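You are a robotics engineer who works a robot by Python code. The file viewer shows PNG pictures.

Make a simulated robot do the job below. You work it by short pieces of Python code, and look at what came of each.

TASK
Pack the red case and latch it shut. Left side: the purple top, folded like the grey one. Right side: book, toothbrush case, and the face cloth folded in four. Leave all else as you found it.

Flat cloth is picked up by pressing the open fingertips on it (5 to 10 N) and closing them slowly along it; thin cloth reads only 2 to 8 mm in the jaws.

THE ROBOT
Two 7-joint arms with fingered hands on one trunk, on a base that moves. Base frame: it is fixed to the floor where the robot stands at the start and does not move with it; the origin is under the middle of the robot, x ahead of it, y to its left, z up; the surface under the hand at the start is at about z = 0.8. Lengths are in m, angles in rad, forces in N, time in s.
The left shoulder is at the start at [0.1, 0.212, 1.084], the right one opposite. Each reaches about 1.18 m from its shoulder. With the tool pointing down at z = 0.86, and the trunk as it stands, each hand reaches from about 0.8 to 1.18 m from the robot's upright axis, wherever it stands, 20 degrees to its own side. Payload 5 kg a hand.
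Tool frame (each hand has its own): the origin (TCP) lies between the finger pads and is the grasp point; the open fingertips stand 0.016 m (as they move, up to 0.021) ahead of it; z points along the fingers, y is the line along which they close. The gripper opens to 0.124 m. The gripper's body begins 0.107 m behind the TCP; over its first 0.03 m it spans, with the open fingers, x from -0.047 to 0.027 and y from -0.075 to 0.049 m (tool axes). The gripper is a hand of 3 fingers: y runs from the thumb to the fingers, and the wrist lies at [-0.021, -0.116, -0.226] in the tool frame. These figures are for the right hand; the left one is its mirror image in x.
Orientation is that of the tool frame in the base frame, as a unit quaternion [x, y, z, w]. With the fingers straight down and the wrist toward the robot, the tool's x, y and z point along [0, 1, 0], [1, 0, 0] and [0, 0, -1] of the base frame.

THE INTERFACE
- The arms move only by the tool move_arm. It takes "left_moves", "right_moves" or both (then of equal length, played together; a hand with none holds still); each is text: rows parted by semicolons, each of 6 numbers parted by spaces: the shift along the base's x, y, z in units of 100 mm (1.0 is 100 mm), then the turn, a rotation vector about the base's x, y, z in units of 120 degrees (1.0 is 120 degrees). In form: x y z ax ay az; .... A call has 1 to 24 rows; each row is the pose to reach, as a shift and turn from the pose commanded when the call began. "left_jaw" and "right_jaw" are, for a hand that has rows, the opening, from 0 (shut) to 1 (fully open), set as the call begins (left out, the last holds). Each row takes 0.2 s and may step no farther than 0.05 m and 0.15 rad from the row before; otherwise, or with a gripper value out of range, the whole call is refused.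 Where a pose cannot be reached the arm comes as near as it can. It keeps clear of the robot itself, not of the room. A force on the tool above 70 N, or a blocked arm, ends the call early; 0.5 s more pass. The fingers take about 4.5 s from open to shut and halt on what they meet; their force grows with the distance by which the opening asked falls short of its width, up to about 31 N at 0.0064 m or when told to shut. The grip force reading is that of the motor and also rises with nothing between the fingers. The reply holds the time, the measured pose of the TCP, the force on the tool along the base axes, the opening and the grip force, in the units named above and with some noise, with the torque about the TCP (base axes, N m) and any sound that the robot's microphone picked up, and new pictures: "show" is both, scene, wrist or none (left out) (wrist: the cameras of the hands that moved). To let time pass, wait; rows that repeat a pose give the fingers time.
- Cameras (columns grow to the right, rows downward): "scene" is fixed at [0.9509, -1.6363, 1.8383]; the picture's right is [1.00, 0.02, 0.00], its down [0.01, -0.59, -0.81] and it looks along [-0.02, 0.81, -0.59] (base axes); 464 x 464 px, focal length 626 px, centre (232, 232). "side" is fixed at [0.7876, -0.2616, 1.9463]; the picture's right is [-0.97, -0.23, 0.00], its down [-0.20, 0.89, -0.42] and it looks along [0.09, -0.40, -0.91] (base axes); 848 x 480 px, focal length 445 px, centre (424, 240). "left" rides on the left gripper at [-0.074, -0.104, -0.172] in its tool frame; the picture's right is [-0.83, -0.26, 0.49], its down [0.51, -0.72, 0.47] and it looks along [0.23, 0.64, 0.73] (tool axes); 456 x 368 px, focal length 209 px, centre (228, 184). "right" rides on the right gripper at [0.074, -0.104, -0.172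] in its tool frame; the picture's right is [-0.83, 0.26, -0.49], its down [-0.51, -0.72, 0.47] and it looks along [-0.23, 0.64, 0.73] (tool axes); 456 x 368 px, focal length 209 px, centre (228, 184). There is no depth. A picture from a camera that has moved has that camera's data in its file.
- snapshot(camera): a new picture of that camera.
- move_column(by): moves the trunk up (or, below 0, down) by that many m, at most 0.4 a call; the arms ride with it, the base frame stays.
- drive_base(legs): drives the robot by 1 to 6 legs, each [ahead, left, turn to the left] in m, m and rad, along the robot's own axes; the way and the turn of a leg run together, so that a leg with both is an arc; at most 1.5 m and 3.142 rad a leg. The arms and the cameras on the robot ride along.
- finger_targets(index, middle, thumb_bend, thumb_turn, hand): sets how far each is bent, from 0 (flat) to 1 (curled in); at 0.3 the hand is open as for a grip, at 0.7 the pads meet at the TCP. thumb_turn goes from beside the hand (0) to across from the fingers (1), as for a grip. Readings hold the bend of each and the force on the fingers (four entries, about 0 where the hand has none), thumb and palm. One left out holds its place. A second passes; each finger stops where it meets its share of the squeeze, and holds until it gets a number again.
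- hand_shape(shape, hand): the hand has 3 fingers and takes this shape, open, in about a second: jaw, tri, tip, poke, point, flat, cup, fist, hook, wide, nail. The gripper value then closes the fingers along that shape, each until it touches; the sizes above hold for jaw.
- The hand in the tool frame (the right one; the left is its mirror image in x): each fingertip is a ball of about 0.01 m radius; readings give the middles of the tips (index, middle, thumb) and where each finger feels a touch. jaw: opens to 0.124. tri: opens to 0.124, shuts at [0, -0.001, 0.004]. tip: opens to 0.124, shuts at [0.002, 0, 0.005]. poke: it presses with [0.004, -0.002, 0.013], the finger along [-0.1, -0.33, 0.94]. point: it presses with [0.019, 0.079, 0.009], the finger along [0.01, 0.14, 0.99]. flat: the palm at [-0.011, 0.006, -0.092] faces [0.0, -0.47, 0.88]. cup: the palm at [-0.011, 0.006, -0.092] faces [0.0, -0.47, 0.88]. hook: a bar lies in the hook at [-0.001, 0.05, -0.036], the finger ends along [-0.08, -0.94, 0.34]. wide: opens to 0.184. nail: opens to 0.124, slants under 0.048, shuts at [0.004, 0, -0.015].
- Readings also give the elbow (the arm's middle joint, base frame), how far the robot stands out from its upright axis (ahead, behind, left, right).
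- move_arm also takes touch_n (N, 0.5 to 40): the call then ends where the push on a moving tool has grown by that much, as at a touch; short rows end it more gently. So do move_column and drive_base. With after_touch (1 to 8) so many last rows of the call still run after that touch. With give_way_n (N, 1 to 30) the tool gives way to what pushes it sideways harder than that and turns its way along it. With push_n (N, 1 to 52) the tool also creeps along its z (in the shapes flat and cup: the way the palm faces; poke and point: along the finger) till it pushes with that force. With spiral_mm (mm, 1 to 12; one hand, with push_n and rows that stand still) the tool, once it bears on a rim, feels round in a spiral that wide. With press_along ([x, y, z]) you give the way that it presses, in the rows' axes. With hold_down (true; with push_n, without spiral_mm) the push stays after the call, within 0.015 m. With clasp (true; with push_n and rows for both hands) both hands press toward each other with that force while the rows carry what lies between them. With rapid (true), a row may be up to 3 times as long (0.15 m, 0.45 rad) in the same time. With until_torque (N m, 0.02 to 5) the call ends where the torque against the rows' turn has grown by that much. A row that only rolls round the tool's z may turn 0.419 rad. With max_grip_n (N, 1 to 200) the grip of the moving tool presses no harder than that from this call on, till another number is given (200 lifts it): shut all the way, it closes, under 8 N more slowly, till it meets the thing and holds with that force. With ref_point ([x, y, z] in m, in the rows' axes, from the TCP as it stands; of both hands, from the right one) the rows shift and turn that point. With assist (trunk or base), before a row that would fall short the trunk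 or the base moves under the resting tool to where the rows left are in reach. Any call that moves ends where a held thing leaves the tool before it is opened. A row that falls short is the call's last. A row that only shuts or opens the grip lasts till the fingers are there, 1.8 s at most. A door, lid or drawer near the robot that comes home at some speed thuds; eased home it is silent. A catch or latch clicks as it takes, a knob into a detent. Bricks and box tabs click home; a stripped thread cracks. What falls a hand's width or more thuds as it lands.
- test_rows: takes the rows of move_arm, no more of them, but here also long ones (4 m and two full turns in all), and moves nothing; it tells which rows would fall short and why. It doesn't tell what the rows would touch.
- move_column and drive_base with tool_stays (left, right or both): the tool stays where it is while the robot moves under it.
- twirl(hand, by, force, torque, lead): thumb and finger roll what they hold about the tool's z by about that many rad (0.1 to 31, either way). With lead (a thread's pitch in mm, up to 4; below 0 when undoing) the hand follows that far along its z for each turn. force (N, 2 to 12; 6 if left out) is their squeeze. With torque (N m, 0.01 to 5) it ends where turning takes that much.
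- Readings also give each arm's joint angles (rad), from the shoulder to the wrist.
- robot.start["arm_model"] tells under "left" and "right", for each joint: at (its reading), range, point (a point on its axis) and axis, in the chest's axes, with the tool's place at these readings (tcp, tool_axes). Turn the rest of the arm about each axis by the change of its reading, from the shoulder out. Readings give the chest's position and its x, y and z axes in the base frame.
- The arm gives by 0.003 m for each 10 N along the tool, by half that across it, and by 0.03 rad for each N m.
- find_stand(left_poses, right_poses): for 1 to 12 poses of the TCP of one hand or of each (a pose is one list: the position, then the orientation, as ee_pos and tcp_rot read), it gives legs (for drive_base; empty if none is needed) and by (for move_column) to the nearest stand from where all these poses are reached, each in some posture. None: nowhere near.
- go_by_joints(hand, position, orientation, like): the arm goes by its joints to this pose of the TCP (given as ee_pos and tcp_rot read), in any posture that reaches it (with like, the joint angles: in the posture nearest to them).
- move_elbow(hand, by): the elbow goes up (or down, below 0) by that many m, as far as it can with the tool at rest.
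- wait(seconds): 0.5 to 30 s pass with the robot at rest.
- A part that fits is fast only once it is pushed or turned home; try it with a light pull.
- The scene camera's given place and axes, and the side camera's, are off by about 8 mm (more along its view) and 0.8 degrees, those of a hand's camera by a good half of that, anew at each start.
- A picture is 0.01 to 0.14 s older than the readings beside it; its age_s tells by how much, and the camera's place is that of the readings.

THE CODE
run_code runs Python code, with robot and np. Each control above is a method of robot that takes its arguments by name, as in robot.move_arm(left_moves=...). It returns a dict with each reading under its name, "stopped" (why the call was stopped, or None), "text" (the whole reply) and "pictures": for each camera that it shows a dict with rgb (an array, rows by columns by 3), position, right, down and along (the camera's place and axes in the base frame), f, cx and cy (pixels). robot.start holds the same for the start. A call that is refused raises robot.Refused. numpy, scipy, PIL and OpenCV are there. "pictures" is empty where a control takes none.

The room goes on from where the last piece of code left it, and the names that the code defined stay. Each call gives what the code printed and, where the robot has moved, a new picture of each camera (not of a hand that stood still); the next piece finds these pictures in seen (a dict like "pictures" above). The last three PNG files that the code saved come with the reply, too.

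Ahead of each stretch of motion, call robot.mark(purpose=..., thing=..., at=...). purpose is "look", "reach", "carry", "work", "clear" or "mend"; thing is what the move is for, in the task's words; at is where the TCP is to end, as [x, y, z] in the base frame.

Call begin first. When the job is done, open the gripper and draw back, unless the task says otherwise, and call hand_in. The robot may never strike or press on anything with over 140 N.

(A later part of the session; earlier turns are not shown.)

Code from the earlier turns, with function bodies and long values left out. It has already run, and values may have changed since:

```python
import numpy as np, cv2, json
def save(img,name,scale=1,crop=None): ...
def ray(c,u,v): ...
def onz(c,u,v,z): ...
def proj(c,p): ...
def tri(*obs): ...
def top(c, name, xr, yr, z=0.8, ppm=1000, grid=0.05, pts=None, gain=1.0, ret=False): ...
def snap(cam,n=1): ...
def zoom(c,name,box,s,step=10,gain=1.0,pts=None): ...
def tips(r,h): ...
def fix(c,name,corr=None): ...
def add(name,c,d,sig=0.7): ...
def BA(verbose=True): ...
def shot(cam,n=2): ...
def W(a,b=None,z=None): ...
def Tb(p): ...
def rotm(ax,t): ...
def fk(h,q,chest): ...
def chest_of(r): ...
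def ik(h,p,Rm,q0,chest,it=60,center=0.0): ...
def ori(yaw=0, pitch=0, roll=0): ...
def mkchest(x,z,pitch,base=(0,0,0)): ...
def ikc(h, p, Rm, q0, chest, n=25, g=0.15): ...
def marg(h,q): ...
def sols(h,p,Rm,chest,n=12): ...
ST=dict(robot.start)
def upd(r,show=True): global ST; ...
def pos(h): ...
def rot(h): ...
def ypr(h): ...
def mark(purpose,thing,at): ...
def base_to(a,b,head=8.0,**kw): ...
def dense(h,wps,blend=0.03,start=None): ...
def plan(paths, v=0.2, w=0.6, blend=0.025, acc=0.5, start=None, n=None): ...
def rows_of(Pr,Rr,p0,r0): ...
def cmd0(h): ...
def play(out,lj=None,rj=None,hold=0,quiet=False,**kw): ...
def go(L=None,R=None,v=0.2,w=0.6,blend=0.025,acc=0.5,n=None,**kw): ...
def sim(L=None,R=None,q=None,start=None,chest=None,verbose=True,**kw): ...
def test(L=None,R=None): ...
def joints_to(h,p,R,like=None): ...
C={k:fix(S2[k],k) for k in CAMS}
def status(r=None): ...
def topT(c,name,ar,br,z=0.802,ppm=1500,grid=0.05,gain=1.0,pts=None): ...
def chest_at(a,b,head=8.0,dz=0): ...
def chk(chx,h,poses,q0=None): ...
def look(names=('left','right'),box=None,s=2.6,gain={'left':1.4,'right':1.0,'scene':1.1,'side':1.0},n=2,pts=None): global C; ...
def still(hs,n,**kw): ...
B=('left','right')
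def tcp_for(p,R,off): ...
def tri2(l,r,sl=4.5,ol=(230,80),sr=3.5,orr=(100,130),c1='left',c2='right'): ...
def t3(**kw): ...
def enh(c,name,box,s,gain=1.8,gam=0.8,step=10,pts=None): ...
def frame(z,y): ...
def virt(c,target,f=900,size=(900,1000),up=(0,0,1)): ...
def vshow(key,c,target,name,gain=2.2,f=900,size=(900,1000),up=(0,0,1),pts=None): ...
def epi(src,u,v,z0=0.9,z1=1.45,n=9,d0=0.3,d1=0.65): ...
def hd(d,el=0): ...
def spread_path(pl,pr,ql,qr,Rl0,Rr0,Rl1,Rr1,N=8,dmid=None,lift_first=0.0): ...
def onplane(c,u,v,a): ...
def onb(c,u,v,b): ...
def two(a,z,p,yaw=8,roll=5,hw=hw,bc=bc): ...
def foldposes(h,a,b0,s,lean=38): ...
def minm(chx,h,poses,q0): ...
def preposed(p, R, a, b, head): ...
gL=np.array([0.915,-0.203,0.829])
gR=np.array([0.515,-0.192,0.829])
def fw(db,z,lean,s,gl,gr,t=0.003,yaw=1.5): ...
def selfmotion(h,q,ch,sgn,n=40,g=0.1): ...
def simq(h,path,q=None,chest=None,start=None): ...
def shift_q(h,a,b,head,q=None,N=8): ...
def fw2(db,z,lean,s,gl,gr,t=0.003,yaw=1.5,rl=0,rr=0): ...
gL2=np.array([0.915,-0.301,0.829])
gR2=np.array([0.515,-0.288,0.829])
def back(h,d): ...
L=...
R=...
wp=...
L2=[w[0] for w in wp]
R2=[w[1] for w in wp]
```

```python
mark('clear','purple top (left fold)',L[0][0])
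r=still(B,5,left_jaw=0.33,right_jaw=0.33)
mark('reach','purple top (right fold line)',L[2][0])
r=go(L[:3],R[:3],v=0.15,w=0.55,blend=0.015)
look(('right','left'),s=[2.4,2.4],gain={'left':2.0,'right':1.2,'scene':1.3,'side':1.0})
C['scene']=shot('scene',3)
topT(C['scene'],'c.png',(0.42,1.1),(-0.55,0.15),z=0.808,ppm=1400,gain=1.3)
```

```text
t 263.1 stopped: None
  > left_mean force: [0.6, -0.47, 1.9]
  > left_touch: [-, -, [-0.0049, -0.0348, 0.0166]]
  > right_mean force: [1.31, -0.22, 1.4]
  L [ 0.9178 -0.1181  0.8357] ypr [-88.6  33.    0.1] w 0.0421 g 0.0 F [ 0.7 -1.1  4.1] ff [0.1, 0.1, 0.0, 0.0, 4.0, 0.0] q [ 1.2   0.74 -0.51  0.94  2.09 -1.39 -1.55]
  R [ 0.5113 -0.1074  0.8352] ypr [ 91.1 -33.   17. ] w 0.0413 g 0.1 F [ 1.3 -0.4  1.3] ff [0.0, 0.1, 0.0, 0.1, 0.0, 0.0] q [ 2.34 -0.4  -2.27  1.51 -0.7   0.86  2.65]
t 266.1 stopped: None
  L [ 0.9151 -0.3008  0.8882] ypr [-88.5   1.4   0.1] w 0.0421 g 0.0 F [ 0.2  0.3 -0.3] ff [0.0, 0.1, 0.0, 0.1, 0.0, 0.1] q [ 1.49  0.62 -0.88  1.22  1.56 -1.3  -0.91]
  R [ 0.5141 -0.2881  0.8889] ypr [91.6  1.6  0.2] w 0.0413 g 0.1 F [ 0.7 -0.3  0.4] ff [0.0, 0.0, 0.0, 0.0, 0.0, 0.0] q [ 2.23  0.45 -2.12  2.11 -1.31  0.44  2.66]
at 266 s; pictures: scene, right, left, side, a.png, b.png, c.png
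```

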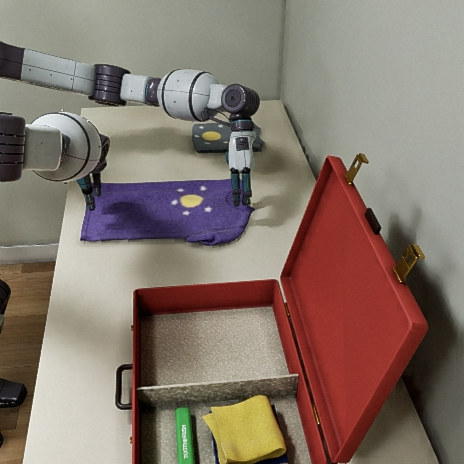

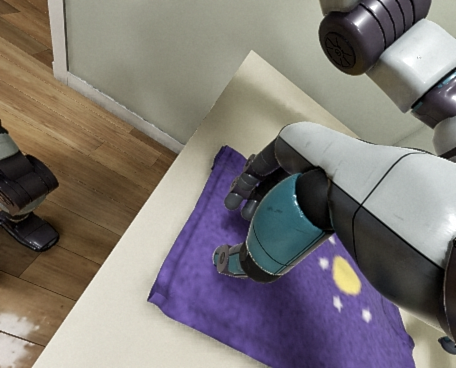

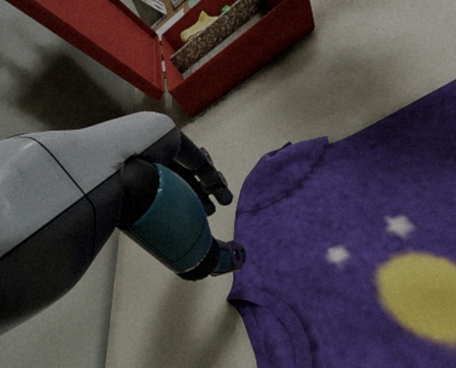

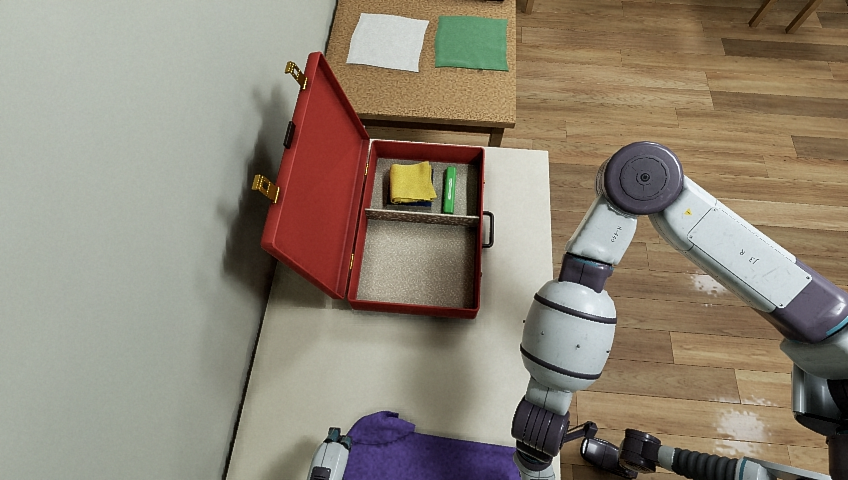

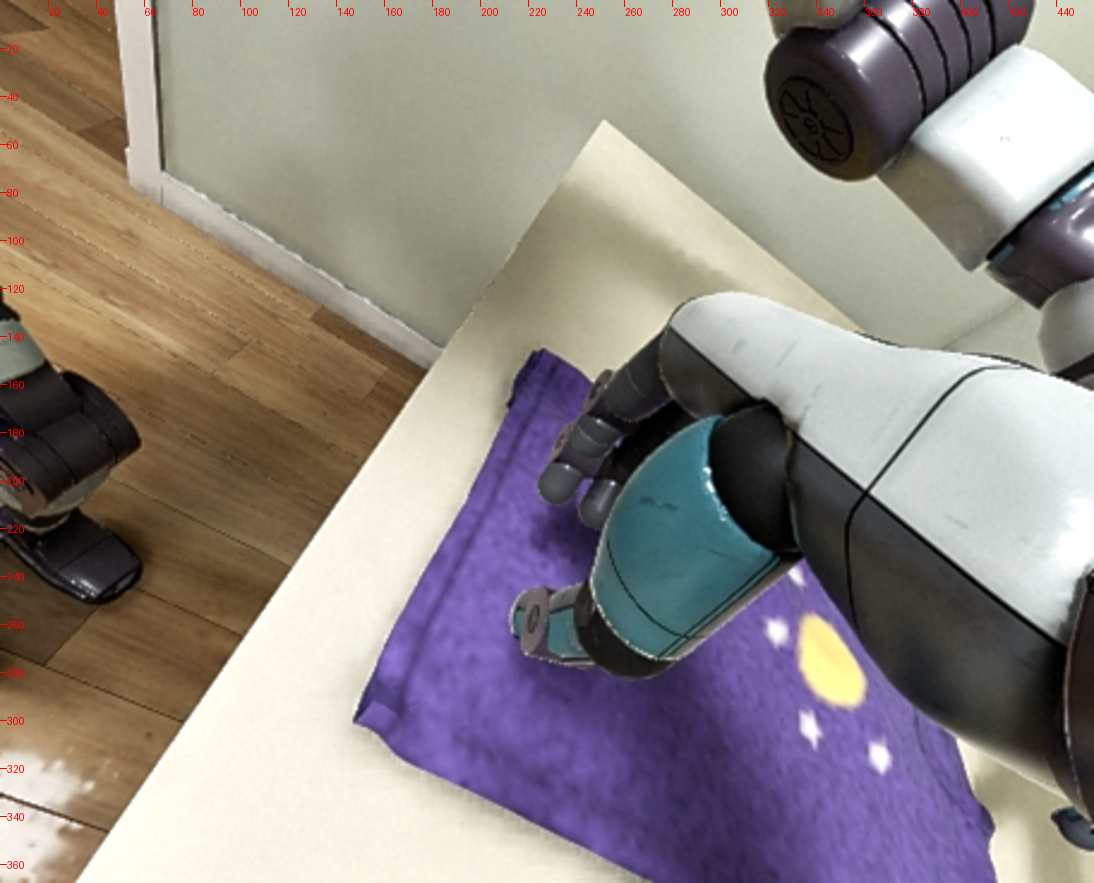

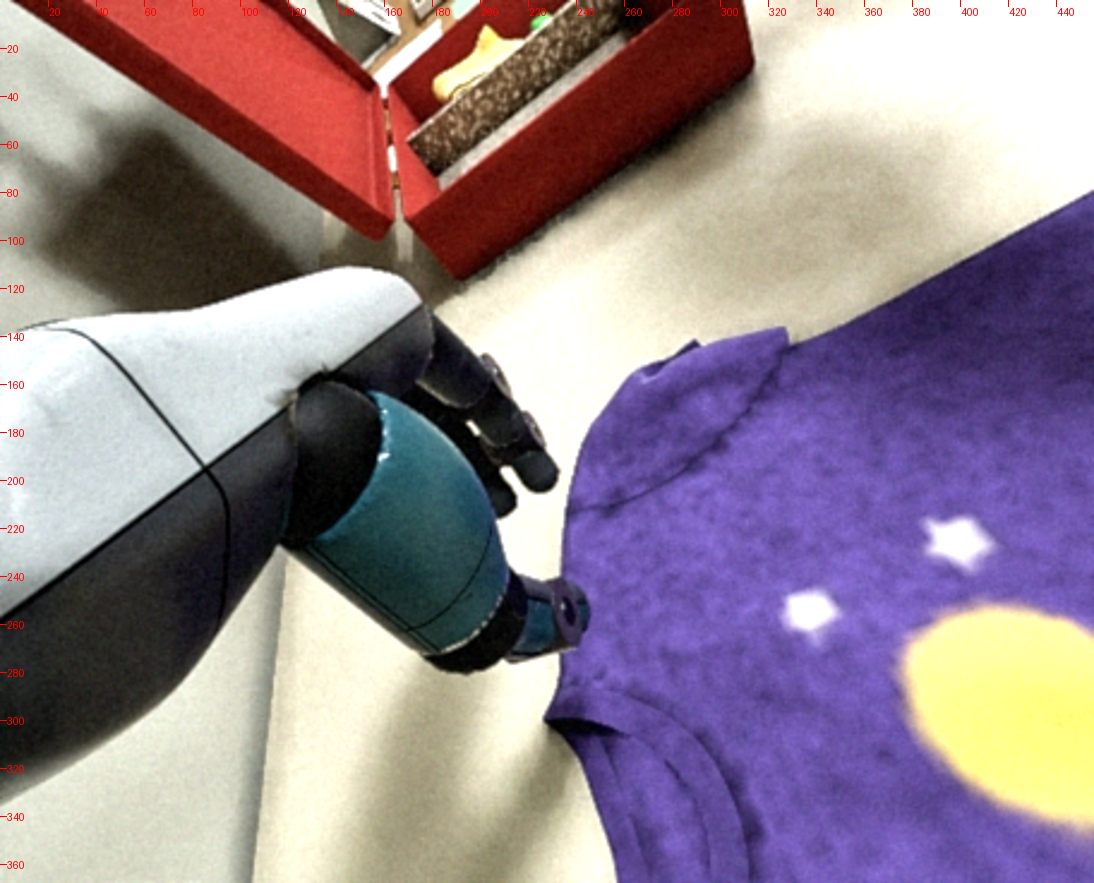

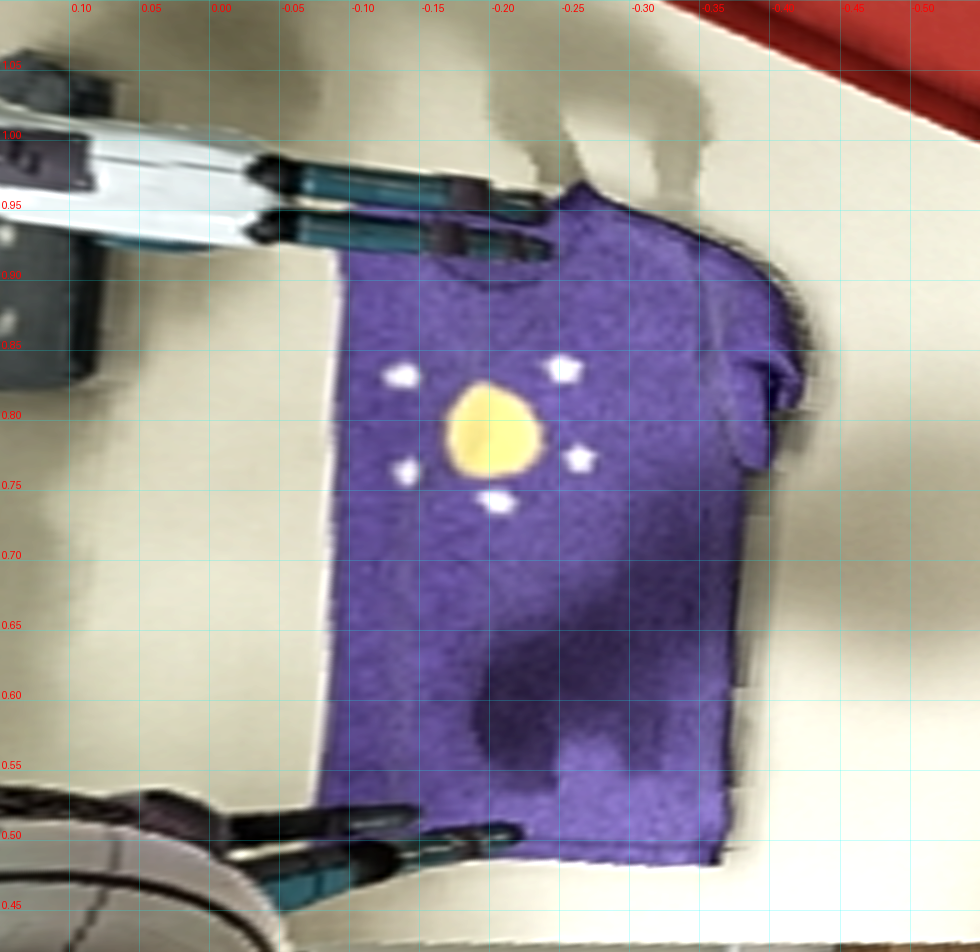

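```python
gL2=np.array([0.917,-0.301,0.823]);gR2=np.array([0.513,-0.286,0.822])
mark('reach','purple top (right fold line)',gL2)
r=go([(gL2,ori(-88,1.5,0))],[(gR2,ori(92,1.5,0))],v=0.1,quiet=True)
mark('work','purple top (pinch the right fold line)',gL2)
r=still(B,6,push_n=7)
if min(ST['left_force'][2] if 'left_force' in ST else 9,ST['right_force'][2] if 'right_force' in ST else 9)<4.5: r=still(B,3,push_n=7)
r=still(B,8,push_n=7,left_jaw=0,right_jaw=0,max_grip_n=30)
look(('right','left','scene'),s=[2.4,2.4,4],box=[(0,0,456,368),(0,0,456,368),(50,110,300,290)],gain={'left':1.9,'right':1.2,'scene':1.3,'side':1.0})
```

```text
t 269.3 stopped: None
  > left_mean force: [0.15, 0.6, 5.34]
  > left_touch: [-, -, [-0.0046, -0.036, 0.016]]
  > right_mean force: [0.9, -0.71, 5.01]
  L [ 0.9168 -0.301   0.8197] ypr [-87.9   1.2   0.1] w 0.0418 g 0.1 F [0.2 0.5 6.4] ff [0.1, 0.0, 0.0, 0.0, 2.4, 0.0] q [ 1.43  0.59 -0.9   1.15  1.54 -1.23 -0.99]
  R [ 0.5119 -0.2859  0.8181] ypr [92.   1.2  0.1] w 0.0394 g 0.1 F [ 1.  -0.6  7. ] ff [0.0, 0.0, 0.1, 0.0, 0.1, 0.1] q [ 2.14  0.4  -2.19  2.05 -1.41  0.37  2.67]
t 273.0 stopped: None
  > left_mean force: [-0.58, 0.44, 6.73]
  > left_touch: [-, -, [-0.0035, -0.0177, 0.0167]]
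  > right_mean force: [0.76, -0.71, 6.39]
  L [ 0.9163 -0.3015  0.8201] ypr [-87.9   1.4   0.1] w 0.0 g 29.8 F [-0.1  1.   8. ] ff [0.1, 0.0, 0.0, 0.1, 4.6, 0.1] q [ 1.43  0.59 -0.9   1.15  1.54 -1.23 -0.99]
  R [ 0.5119 -0.2861  0.8177] ypr [92.1  1.5  0.1] w 0.0 g 30.1 F [ 0.8 -1.2  6.9] ff [0.0, 0.0, 0.0, 0.0, 0.0, 0.1] q [ 2.14  0.4  -2.19  2.05 -1.41  0.37  2.66]
at 273 s; pictures: scene, right, left, side, a.png, b.png, c.png
```

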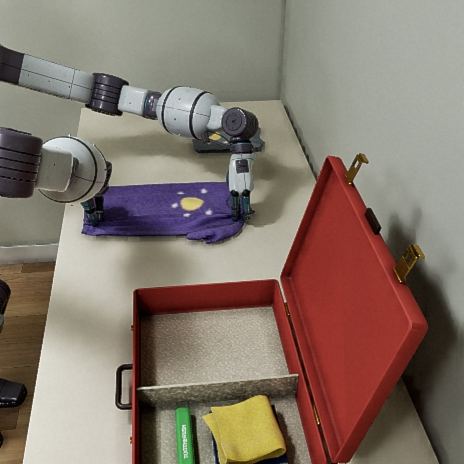

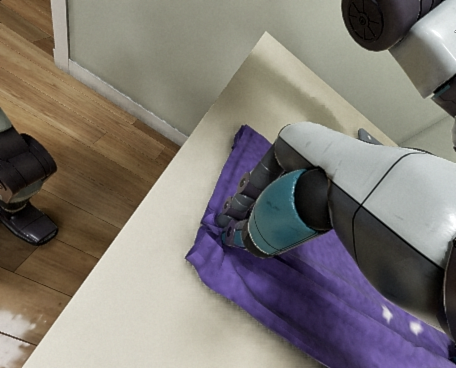

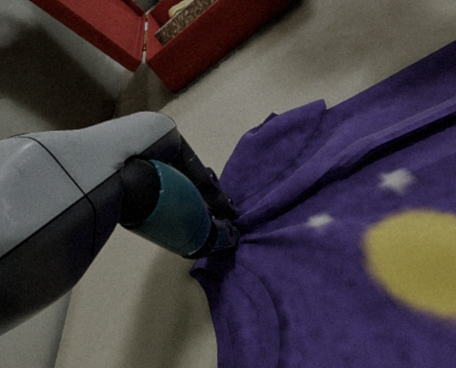

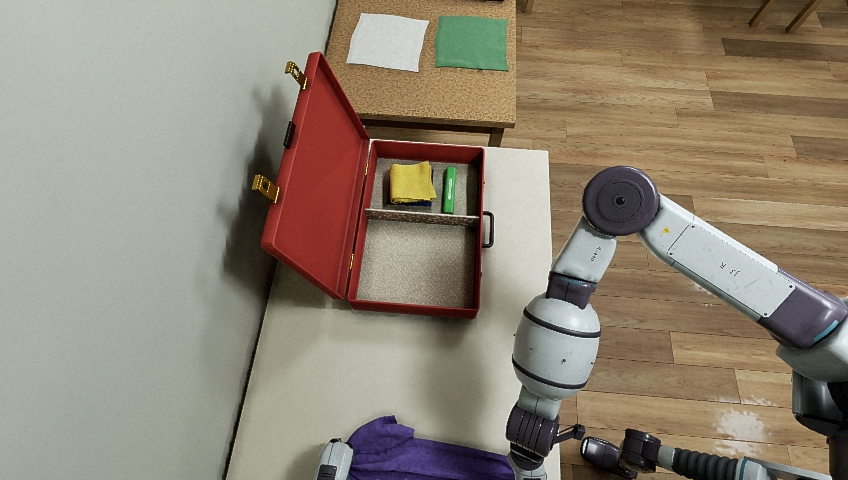

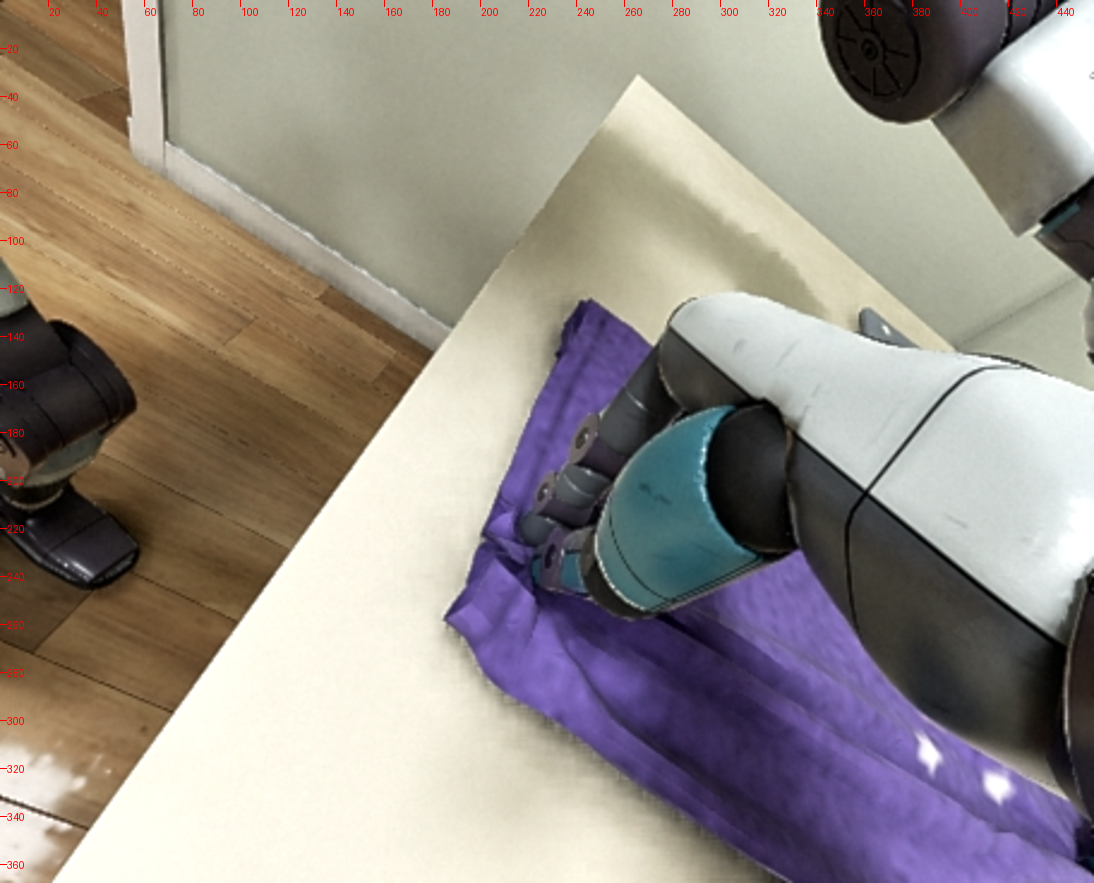

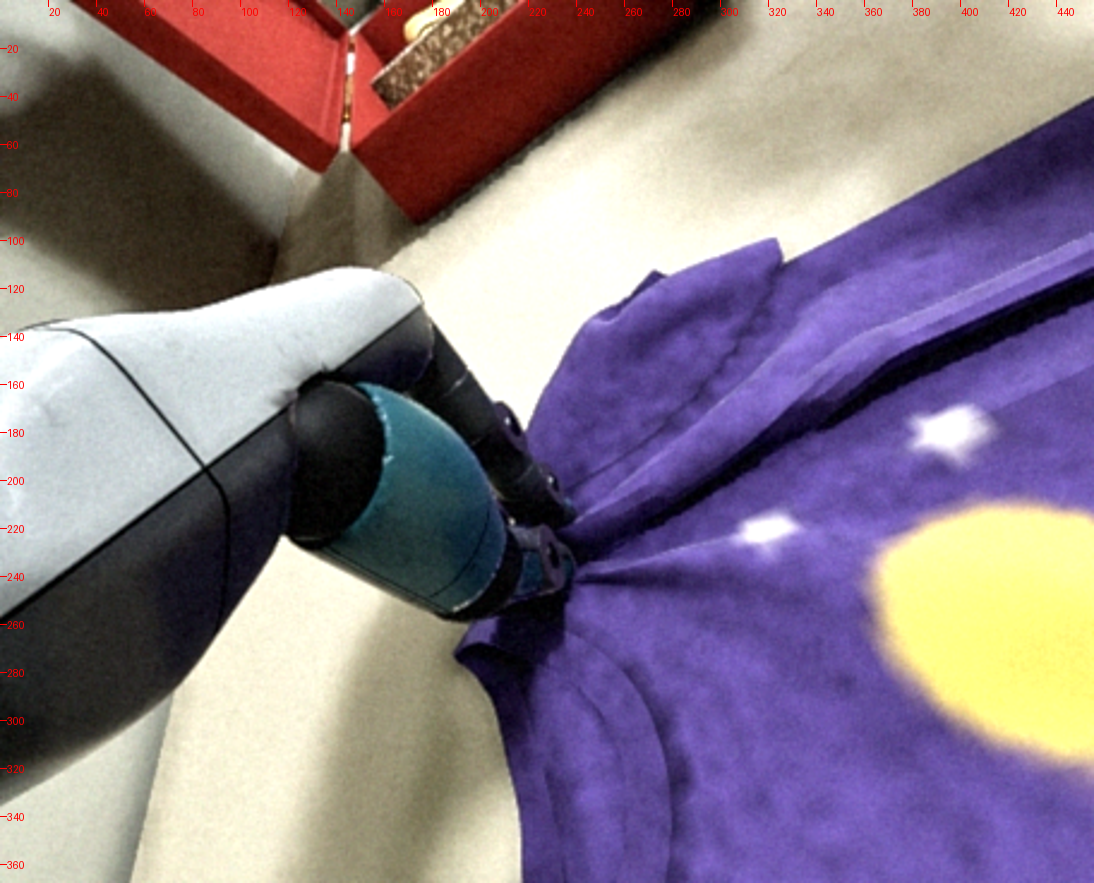

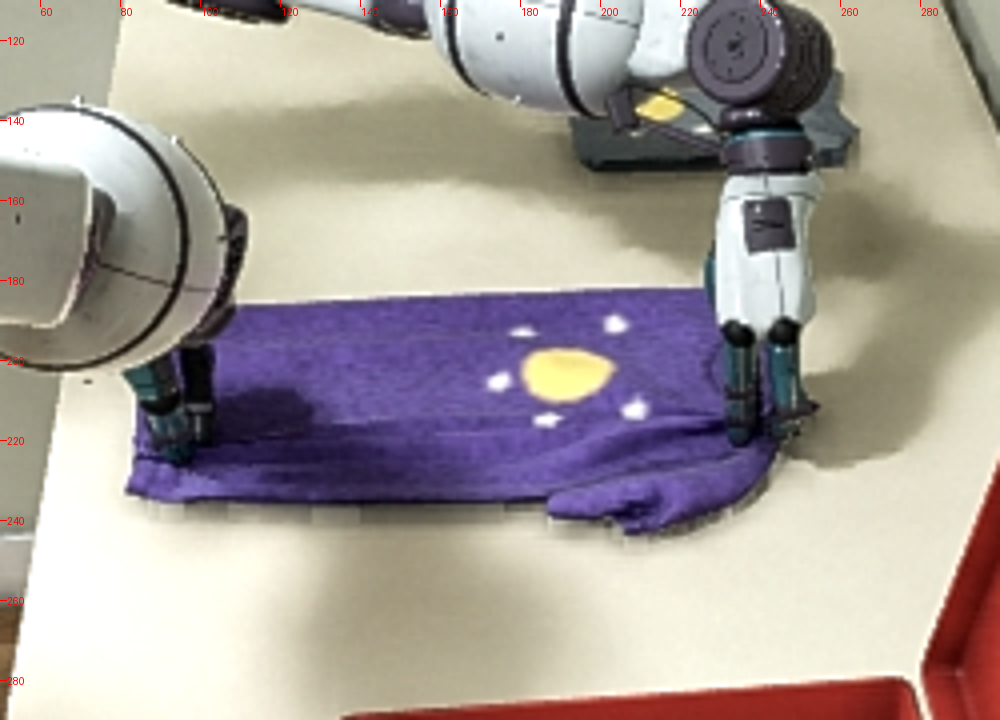

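```python
wp=[fw2(-0.008,0.855,2,-1,gL2,gR2,0.001,yaw=2),fw2(-0.042,0.915,13,-1,gL2,gR2,yaw=2),fw2(-0.105,0.967,25,-1,gL2,gR2,yaw=2)]
L=[w[0] for w in wp];R=[w[1] for w in wp]
sim(L,R)
mark('work','purple top (fold the right side under)',L[-1][0])
r=go(L,R,v=0.11,w=0.5,blend=0.015)
look(('right','left','scene'),s=[2.4,2.4,4],box=[(0,0,456,368),(0,0,456,368),(50,80,300,280)],gain={'left':1.9,'right':1.4,'scene':1.6,'side':1.0})
```

```text
left rows 7 min margin 0.56 max err 0.000 q end [ 1.92  0.72 -1.45  1.23  1.63 -1.44 -0.78] elbow end [0.6  0.09 1.22] elbow zmin 1.05
right rows 7 min margin 0.28 max err 0.000 q end [ 1.99  0.49 -1.83  2.1  -1.11  0.34  2.43] elbow end [ 0.42 -0.8   1.23] elbow zmin 1.22
t 275.6 stopped: None
  L [ 0.9206 -0.1954  0.9624] ypr [-88.  -24.5  -0.2] w 0.0 g 29.7 F [-0.4  0.5 -1. ] ff [0.0, 0.0, 0.1, 0.1, 0.0, 0.1] q [ 1.7   0.66 -1.04  1.23  1.38 -1.62 -0.8 ]
  R [ 0.511  -0.1811  0.9646] ypr [92.1 24.9 -0.1] w 0.0 g 30.3 F [ 1.3 -0.7 -0.4] ff [0.0, 0.0, 0.0, 0.0, 0.1, 0.0] q [ 1.99  0.48 -1.83  2.1  -1.12  0.34  2.44]
at 276 s; pictures: scene, right, left, side, a.png, b.png, c.png
```

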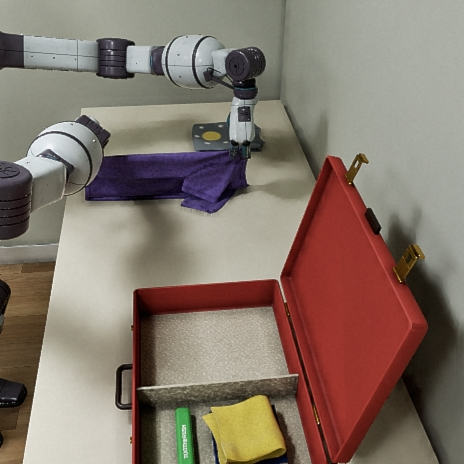

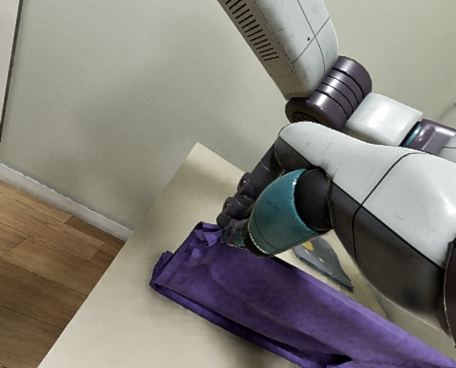

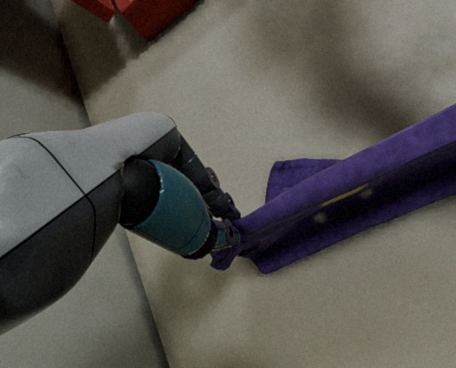

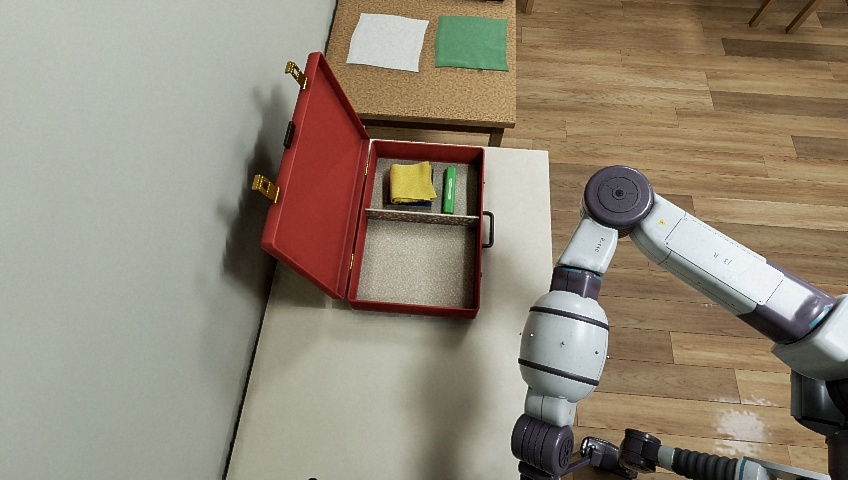

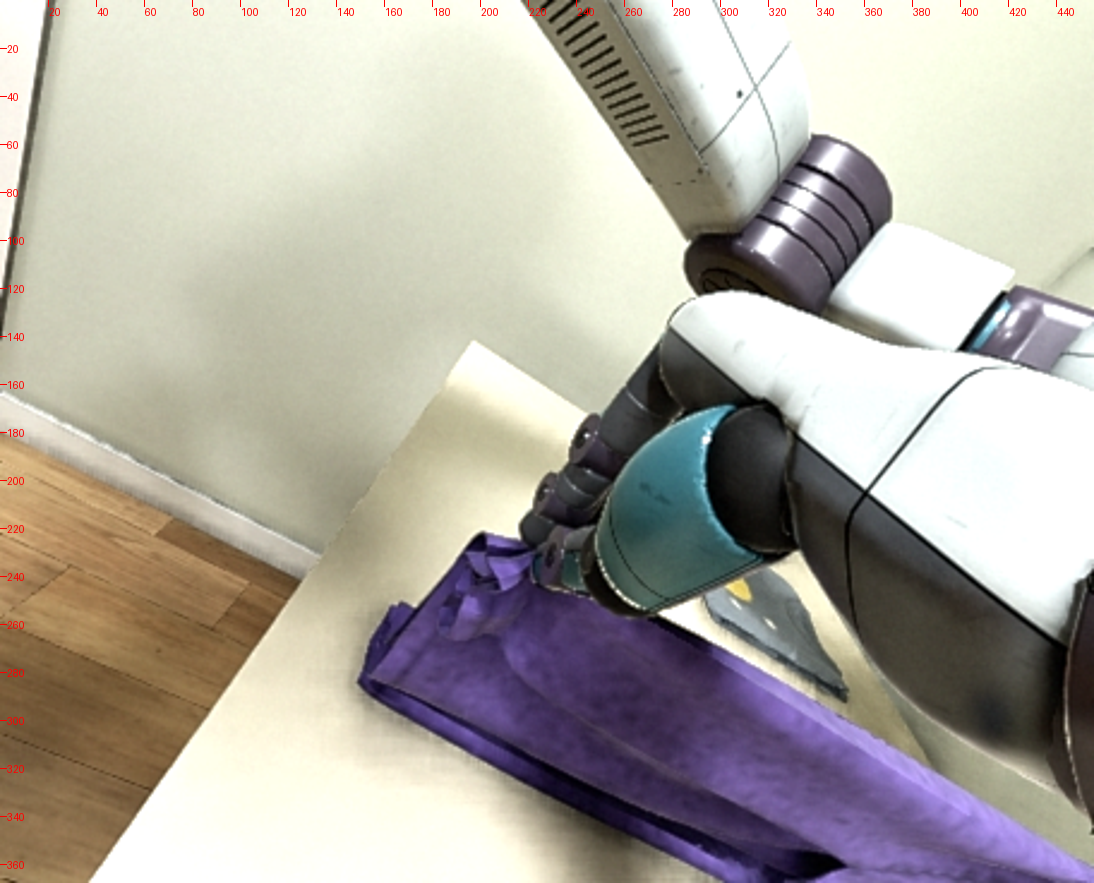

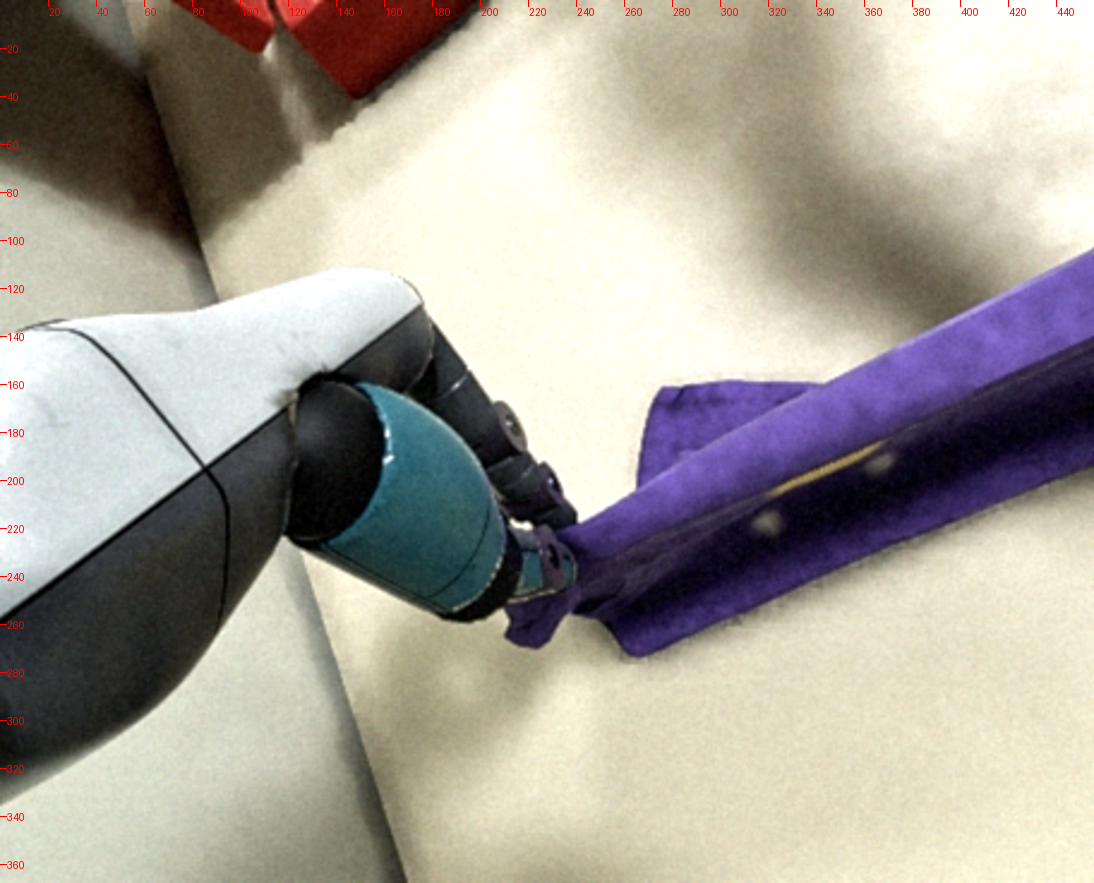

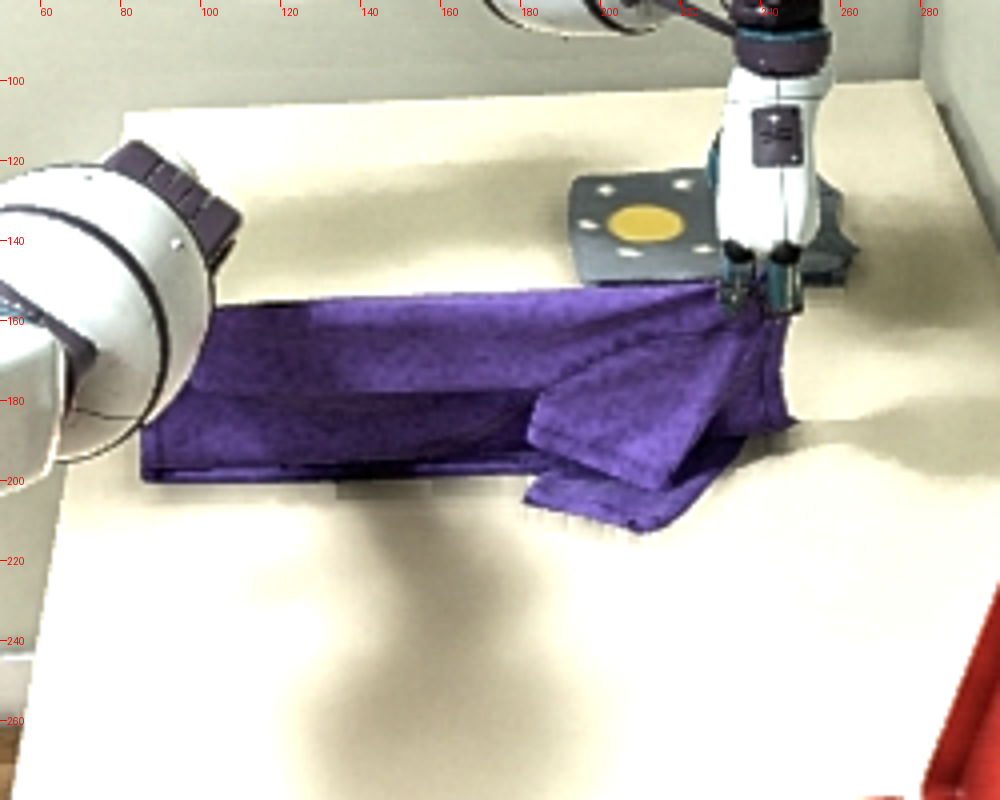

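```python
C['scene']=shot('scene',6);C['left']=shot('left',6);C['right']=shot('right',4)
zoom(C['scene'],'a.png',(160,140,260,225),10,step=5,gain=2.2)
for uv in((215,202),(182,190),(211,213),(181,205),(85,200),(247,185)):
    print(uv,[Tb(onz(C['scene'],*uv,z)).round(3) for z in(0.805,0.82,0.84,0.86)])
topT(C['left'],'b.png',(0.55,1.02),(-0.36,-0.02),z=0.81,ppm=2200,gain=2.4)
vshow('rv',C['right'],W(0.60,-0.18,0.87),'c.png',gain=1.8,f=520,size=(1000,800))
```

```text
(215, 202) [array([ 0.86 , -0.211,  0.805]), array([ 0.858, -0.234,  0.82 ]), array([ 0.855, -0.264,  0.84 ]), array([ 0.852, -0.294,  0.86 ])]
(182, 190) [array([ 0.767, -0.136,  0.805]), array([ 0.766, -0.159,  0.82 ]), array([ 0.765, -0.191,  0.84 ]), array([ 0.764, -0.222,  0.86 ])]
(211, 213) [array([ 0.843, -0.267,  0.805]), array([ 0.841, -0.289,  0.82 ]), array([ 0.839, -0.318,  0.84 ]), array([ 0.836, -0.346,  0.86 ])]
(181, 205) [array([ 0.76 , -0.217,  0.805]), array([ 0.759, -0.239,  0.82 ]), array([ 0.758, -0.269,  0.84 ]), array([ 0.757, -0.299,  0.86 ])]
(85, 200) [array([ 0.48 , -0.161,  0.805]), array([ 0.483, -0.184,  0.82 ]), array([ 0.488, -0.215,  0.84 ]), array([ 0.493, -0.246,  0.86 ])]
(247, 185) [array([ 0.967, -0.128,  0.805]), array([ 0.963, -0.152,  0.82 ]), array([ 0.958, -0.183,  0.84 ]), array([ 0.954, -0.215,  0.86 ])]
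at 276 s; pictures: a.png, b.png, c.png
```

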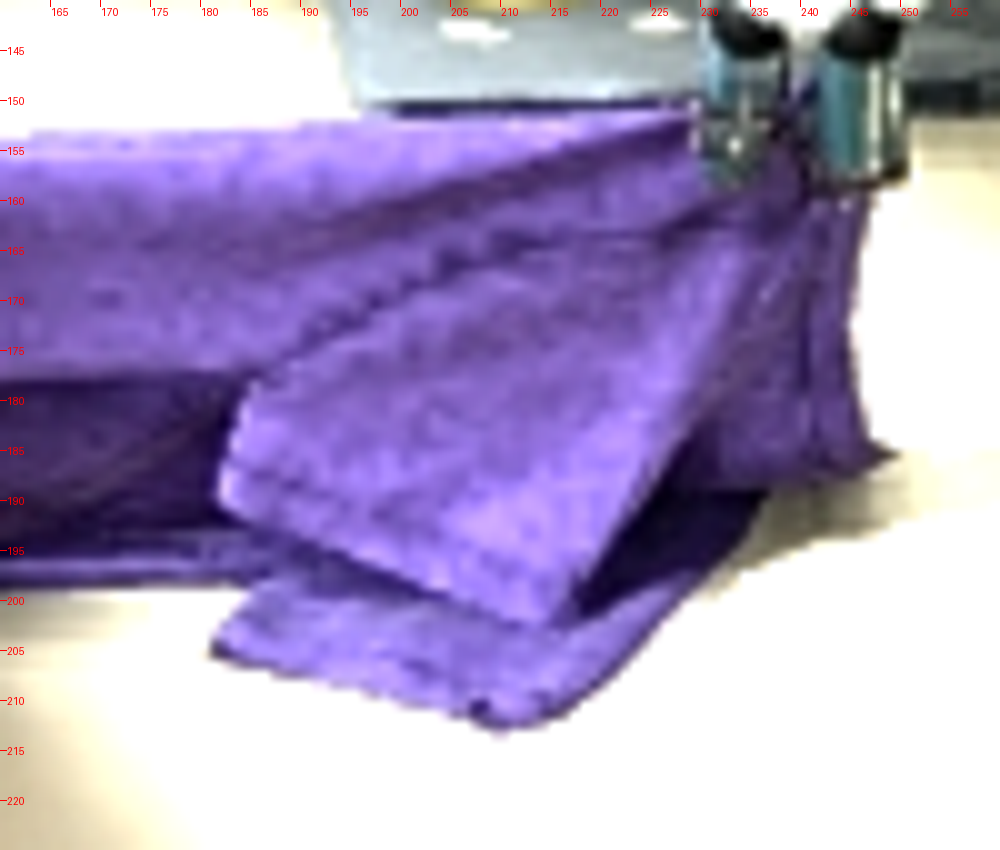

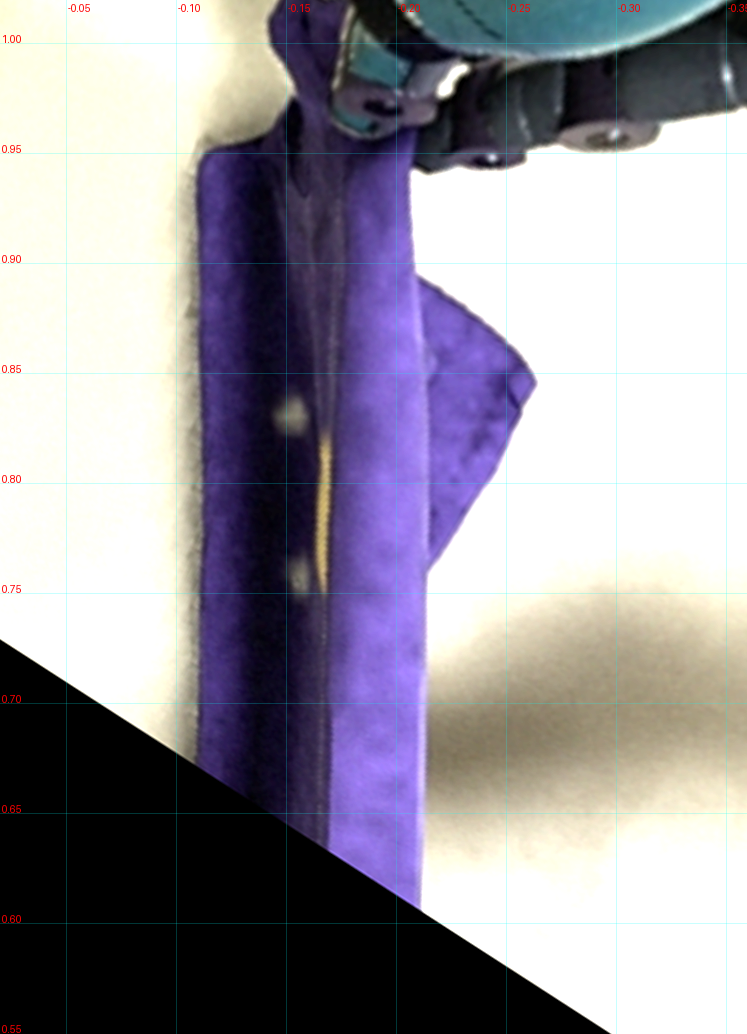

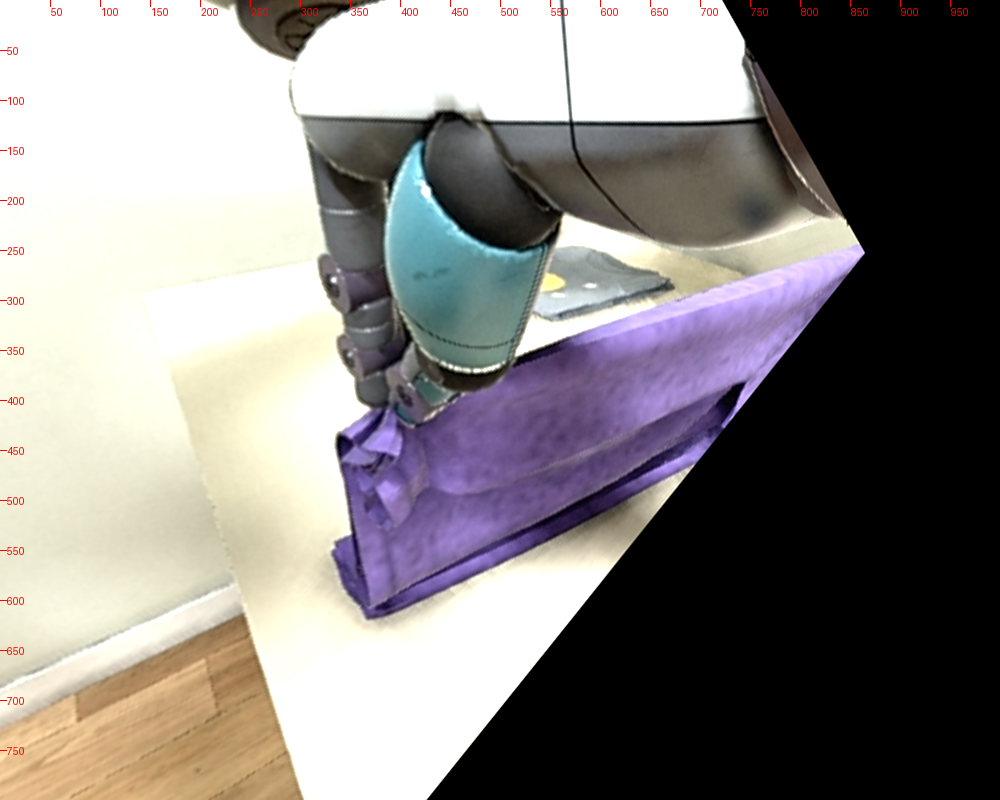

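```python
def fw3(bl,zl,br,zr,lean,t=0.003):
    return ((np.array([gL2[0]+t,bl,zl]),ori(-88,-lean,0)),(np.array([gR2[0]-t,br,zr]),ori(92,lean,0)))
wp=[fw3(-0.17,0.985,-0.172,0.966,27,0.002),fw3(-0.148,0.985,-0.163,0.964,28,0.002)]
L=[w[0] for w in wp];R=[w[1] for w in wp]
sim(L,R)
mark('work','purple top (fold the right side under)',L[-1][0])
r=go(L,R,v=0.08,w=0.5,blend=0.008)
C['scene']=shot('scene',4);C['left']=shot('left',4);C['right']=shot('right',3)
zoom(C['scene'],'a.png',(70,120,270,230),5.5,step=10,gain=2.0)
topT(C['left'],'b.png',(0.55,1.02),(-0.36,-0.02),z=0.81,ppm=2000,gain=2.4)
vshow('rv',C['right'],W(0.60,-0.18,0.87),'c.png',gain=1.8,f=520,size=(1000,800))
```

```text
left rows 4 min margin 0.40 max err 0.000 q end [ 1.85  0.76 -1.28  1.25  1.51 -1.58 -0.81] elbow end [0.59 0.11 1.19] elbow zmin 1.15
right rows 4 min margin 0.42 max err 0.000 q end [ 2.02  0.45 -1.89  2.08 -0.9   0.24  2.23] elbow end [ 0.44 -0.78  1.24] elbow zmin 1.23
t 277.9 stopped: None
  L [ 0.9186 -0.1483  0.9844] ypr [-88.1 -28.1   0.1] w 0.0 g 29.8 F [-1.1  0.3 -0.7] ff [0.1, 0.1, 0.0, 0.0, 0.0, 0.1] q [ 1.72  0.72 -1.04  1.26  1.36 -1.69 -0.82]
  R [ 0.512  -0.1636  0.961 ] ypr [92. 28. -0.] w 0.0 g 30.3 F [ 1.5 -0.6 -0.3] ff [0.0, 0.0, 0.1, 0.0, 0.1, 0.1] q [ 1.93  0.47 -1.8   2.08 -1.11  0.32  2.4 ]
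at 279 s; pictures: scene, right, left, side, a.png, b.png, c.png
```

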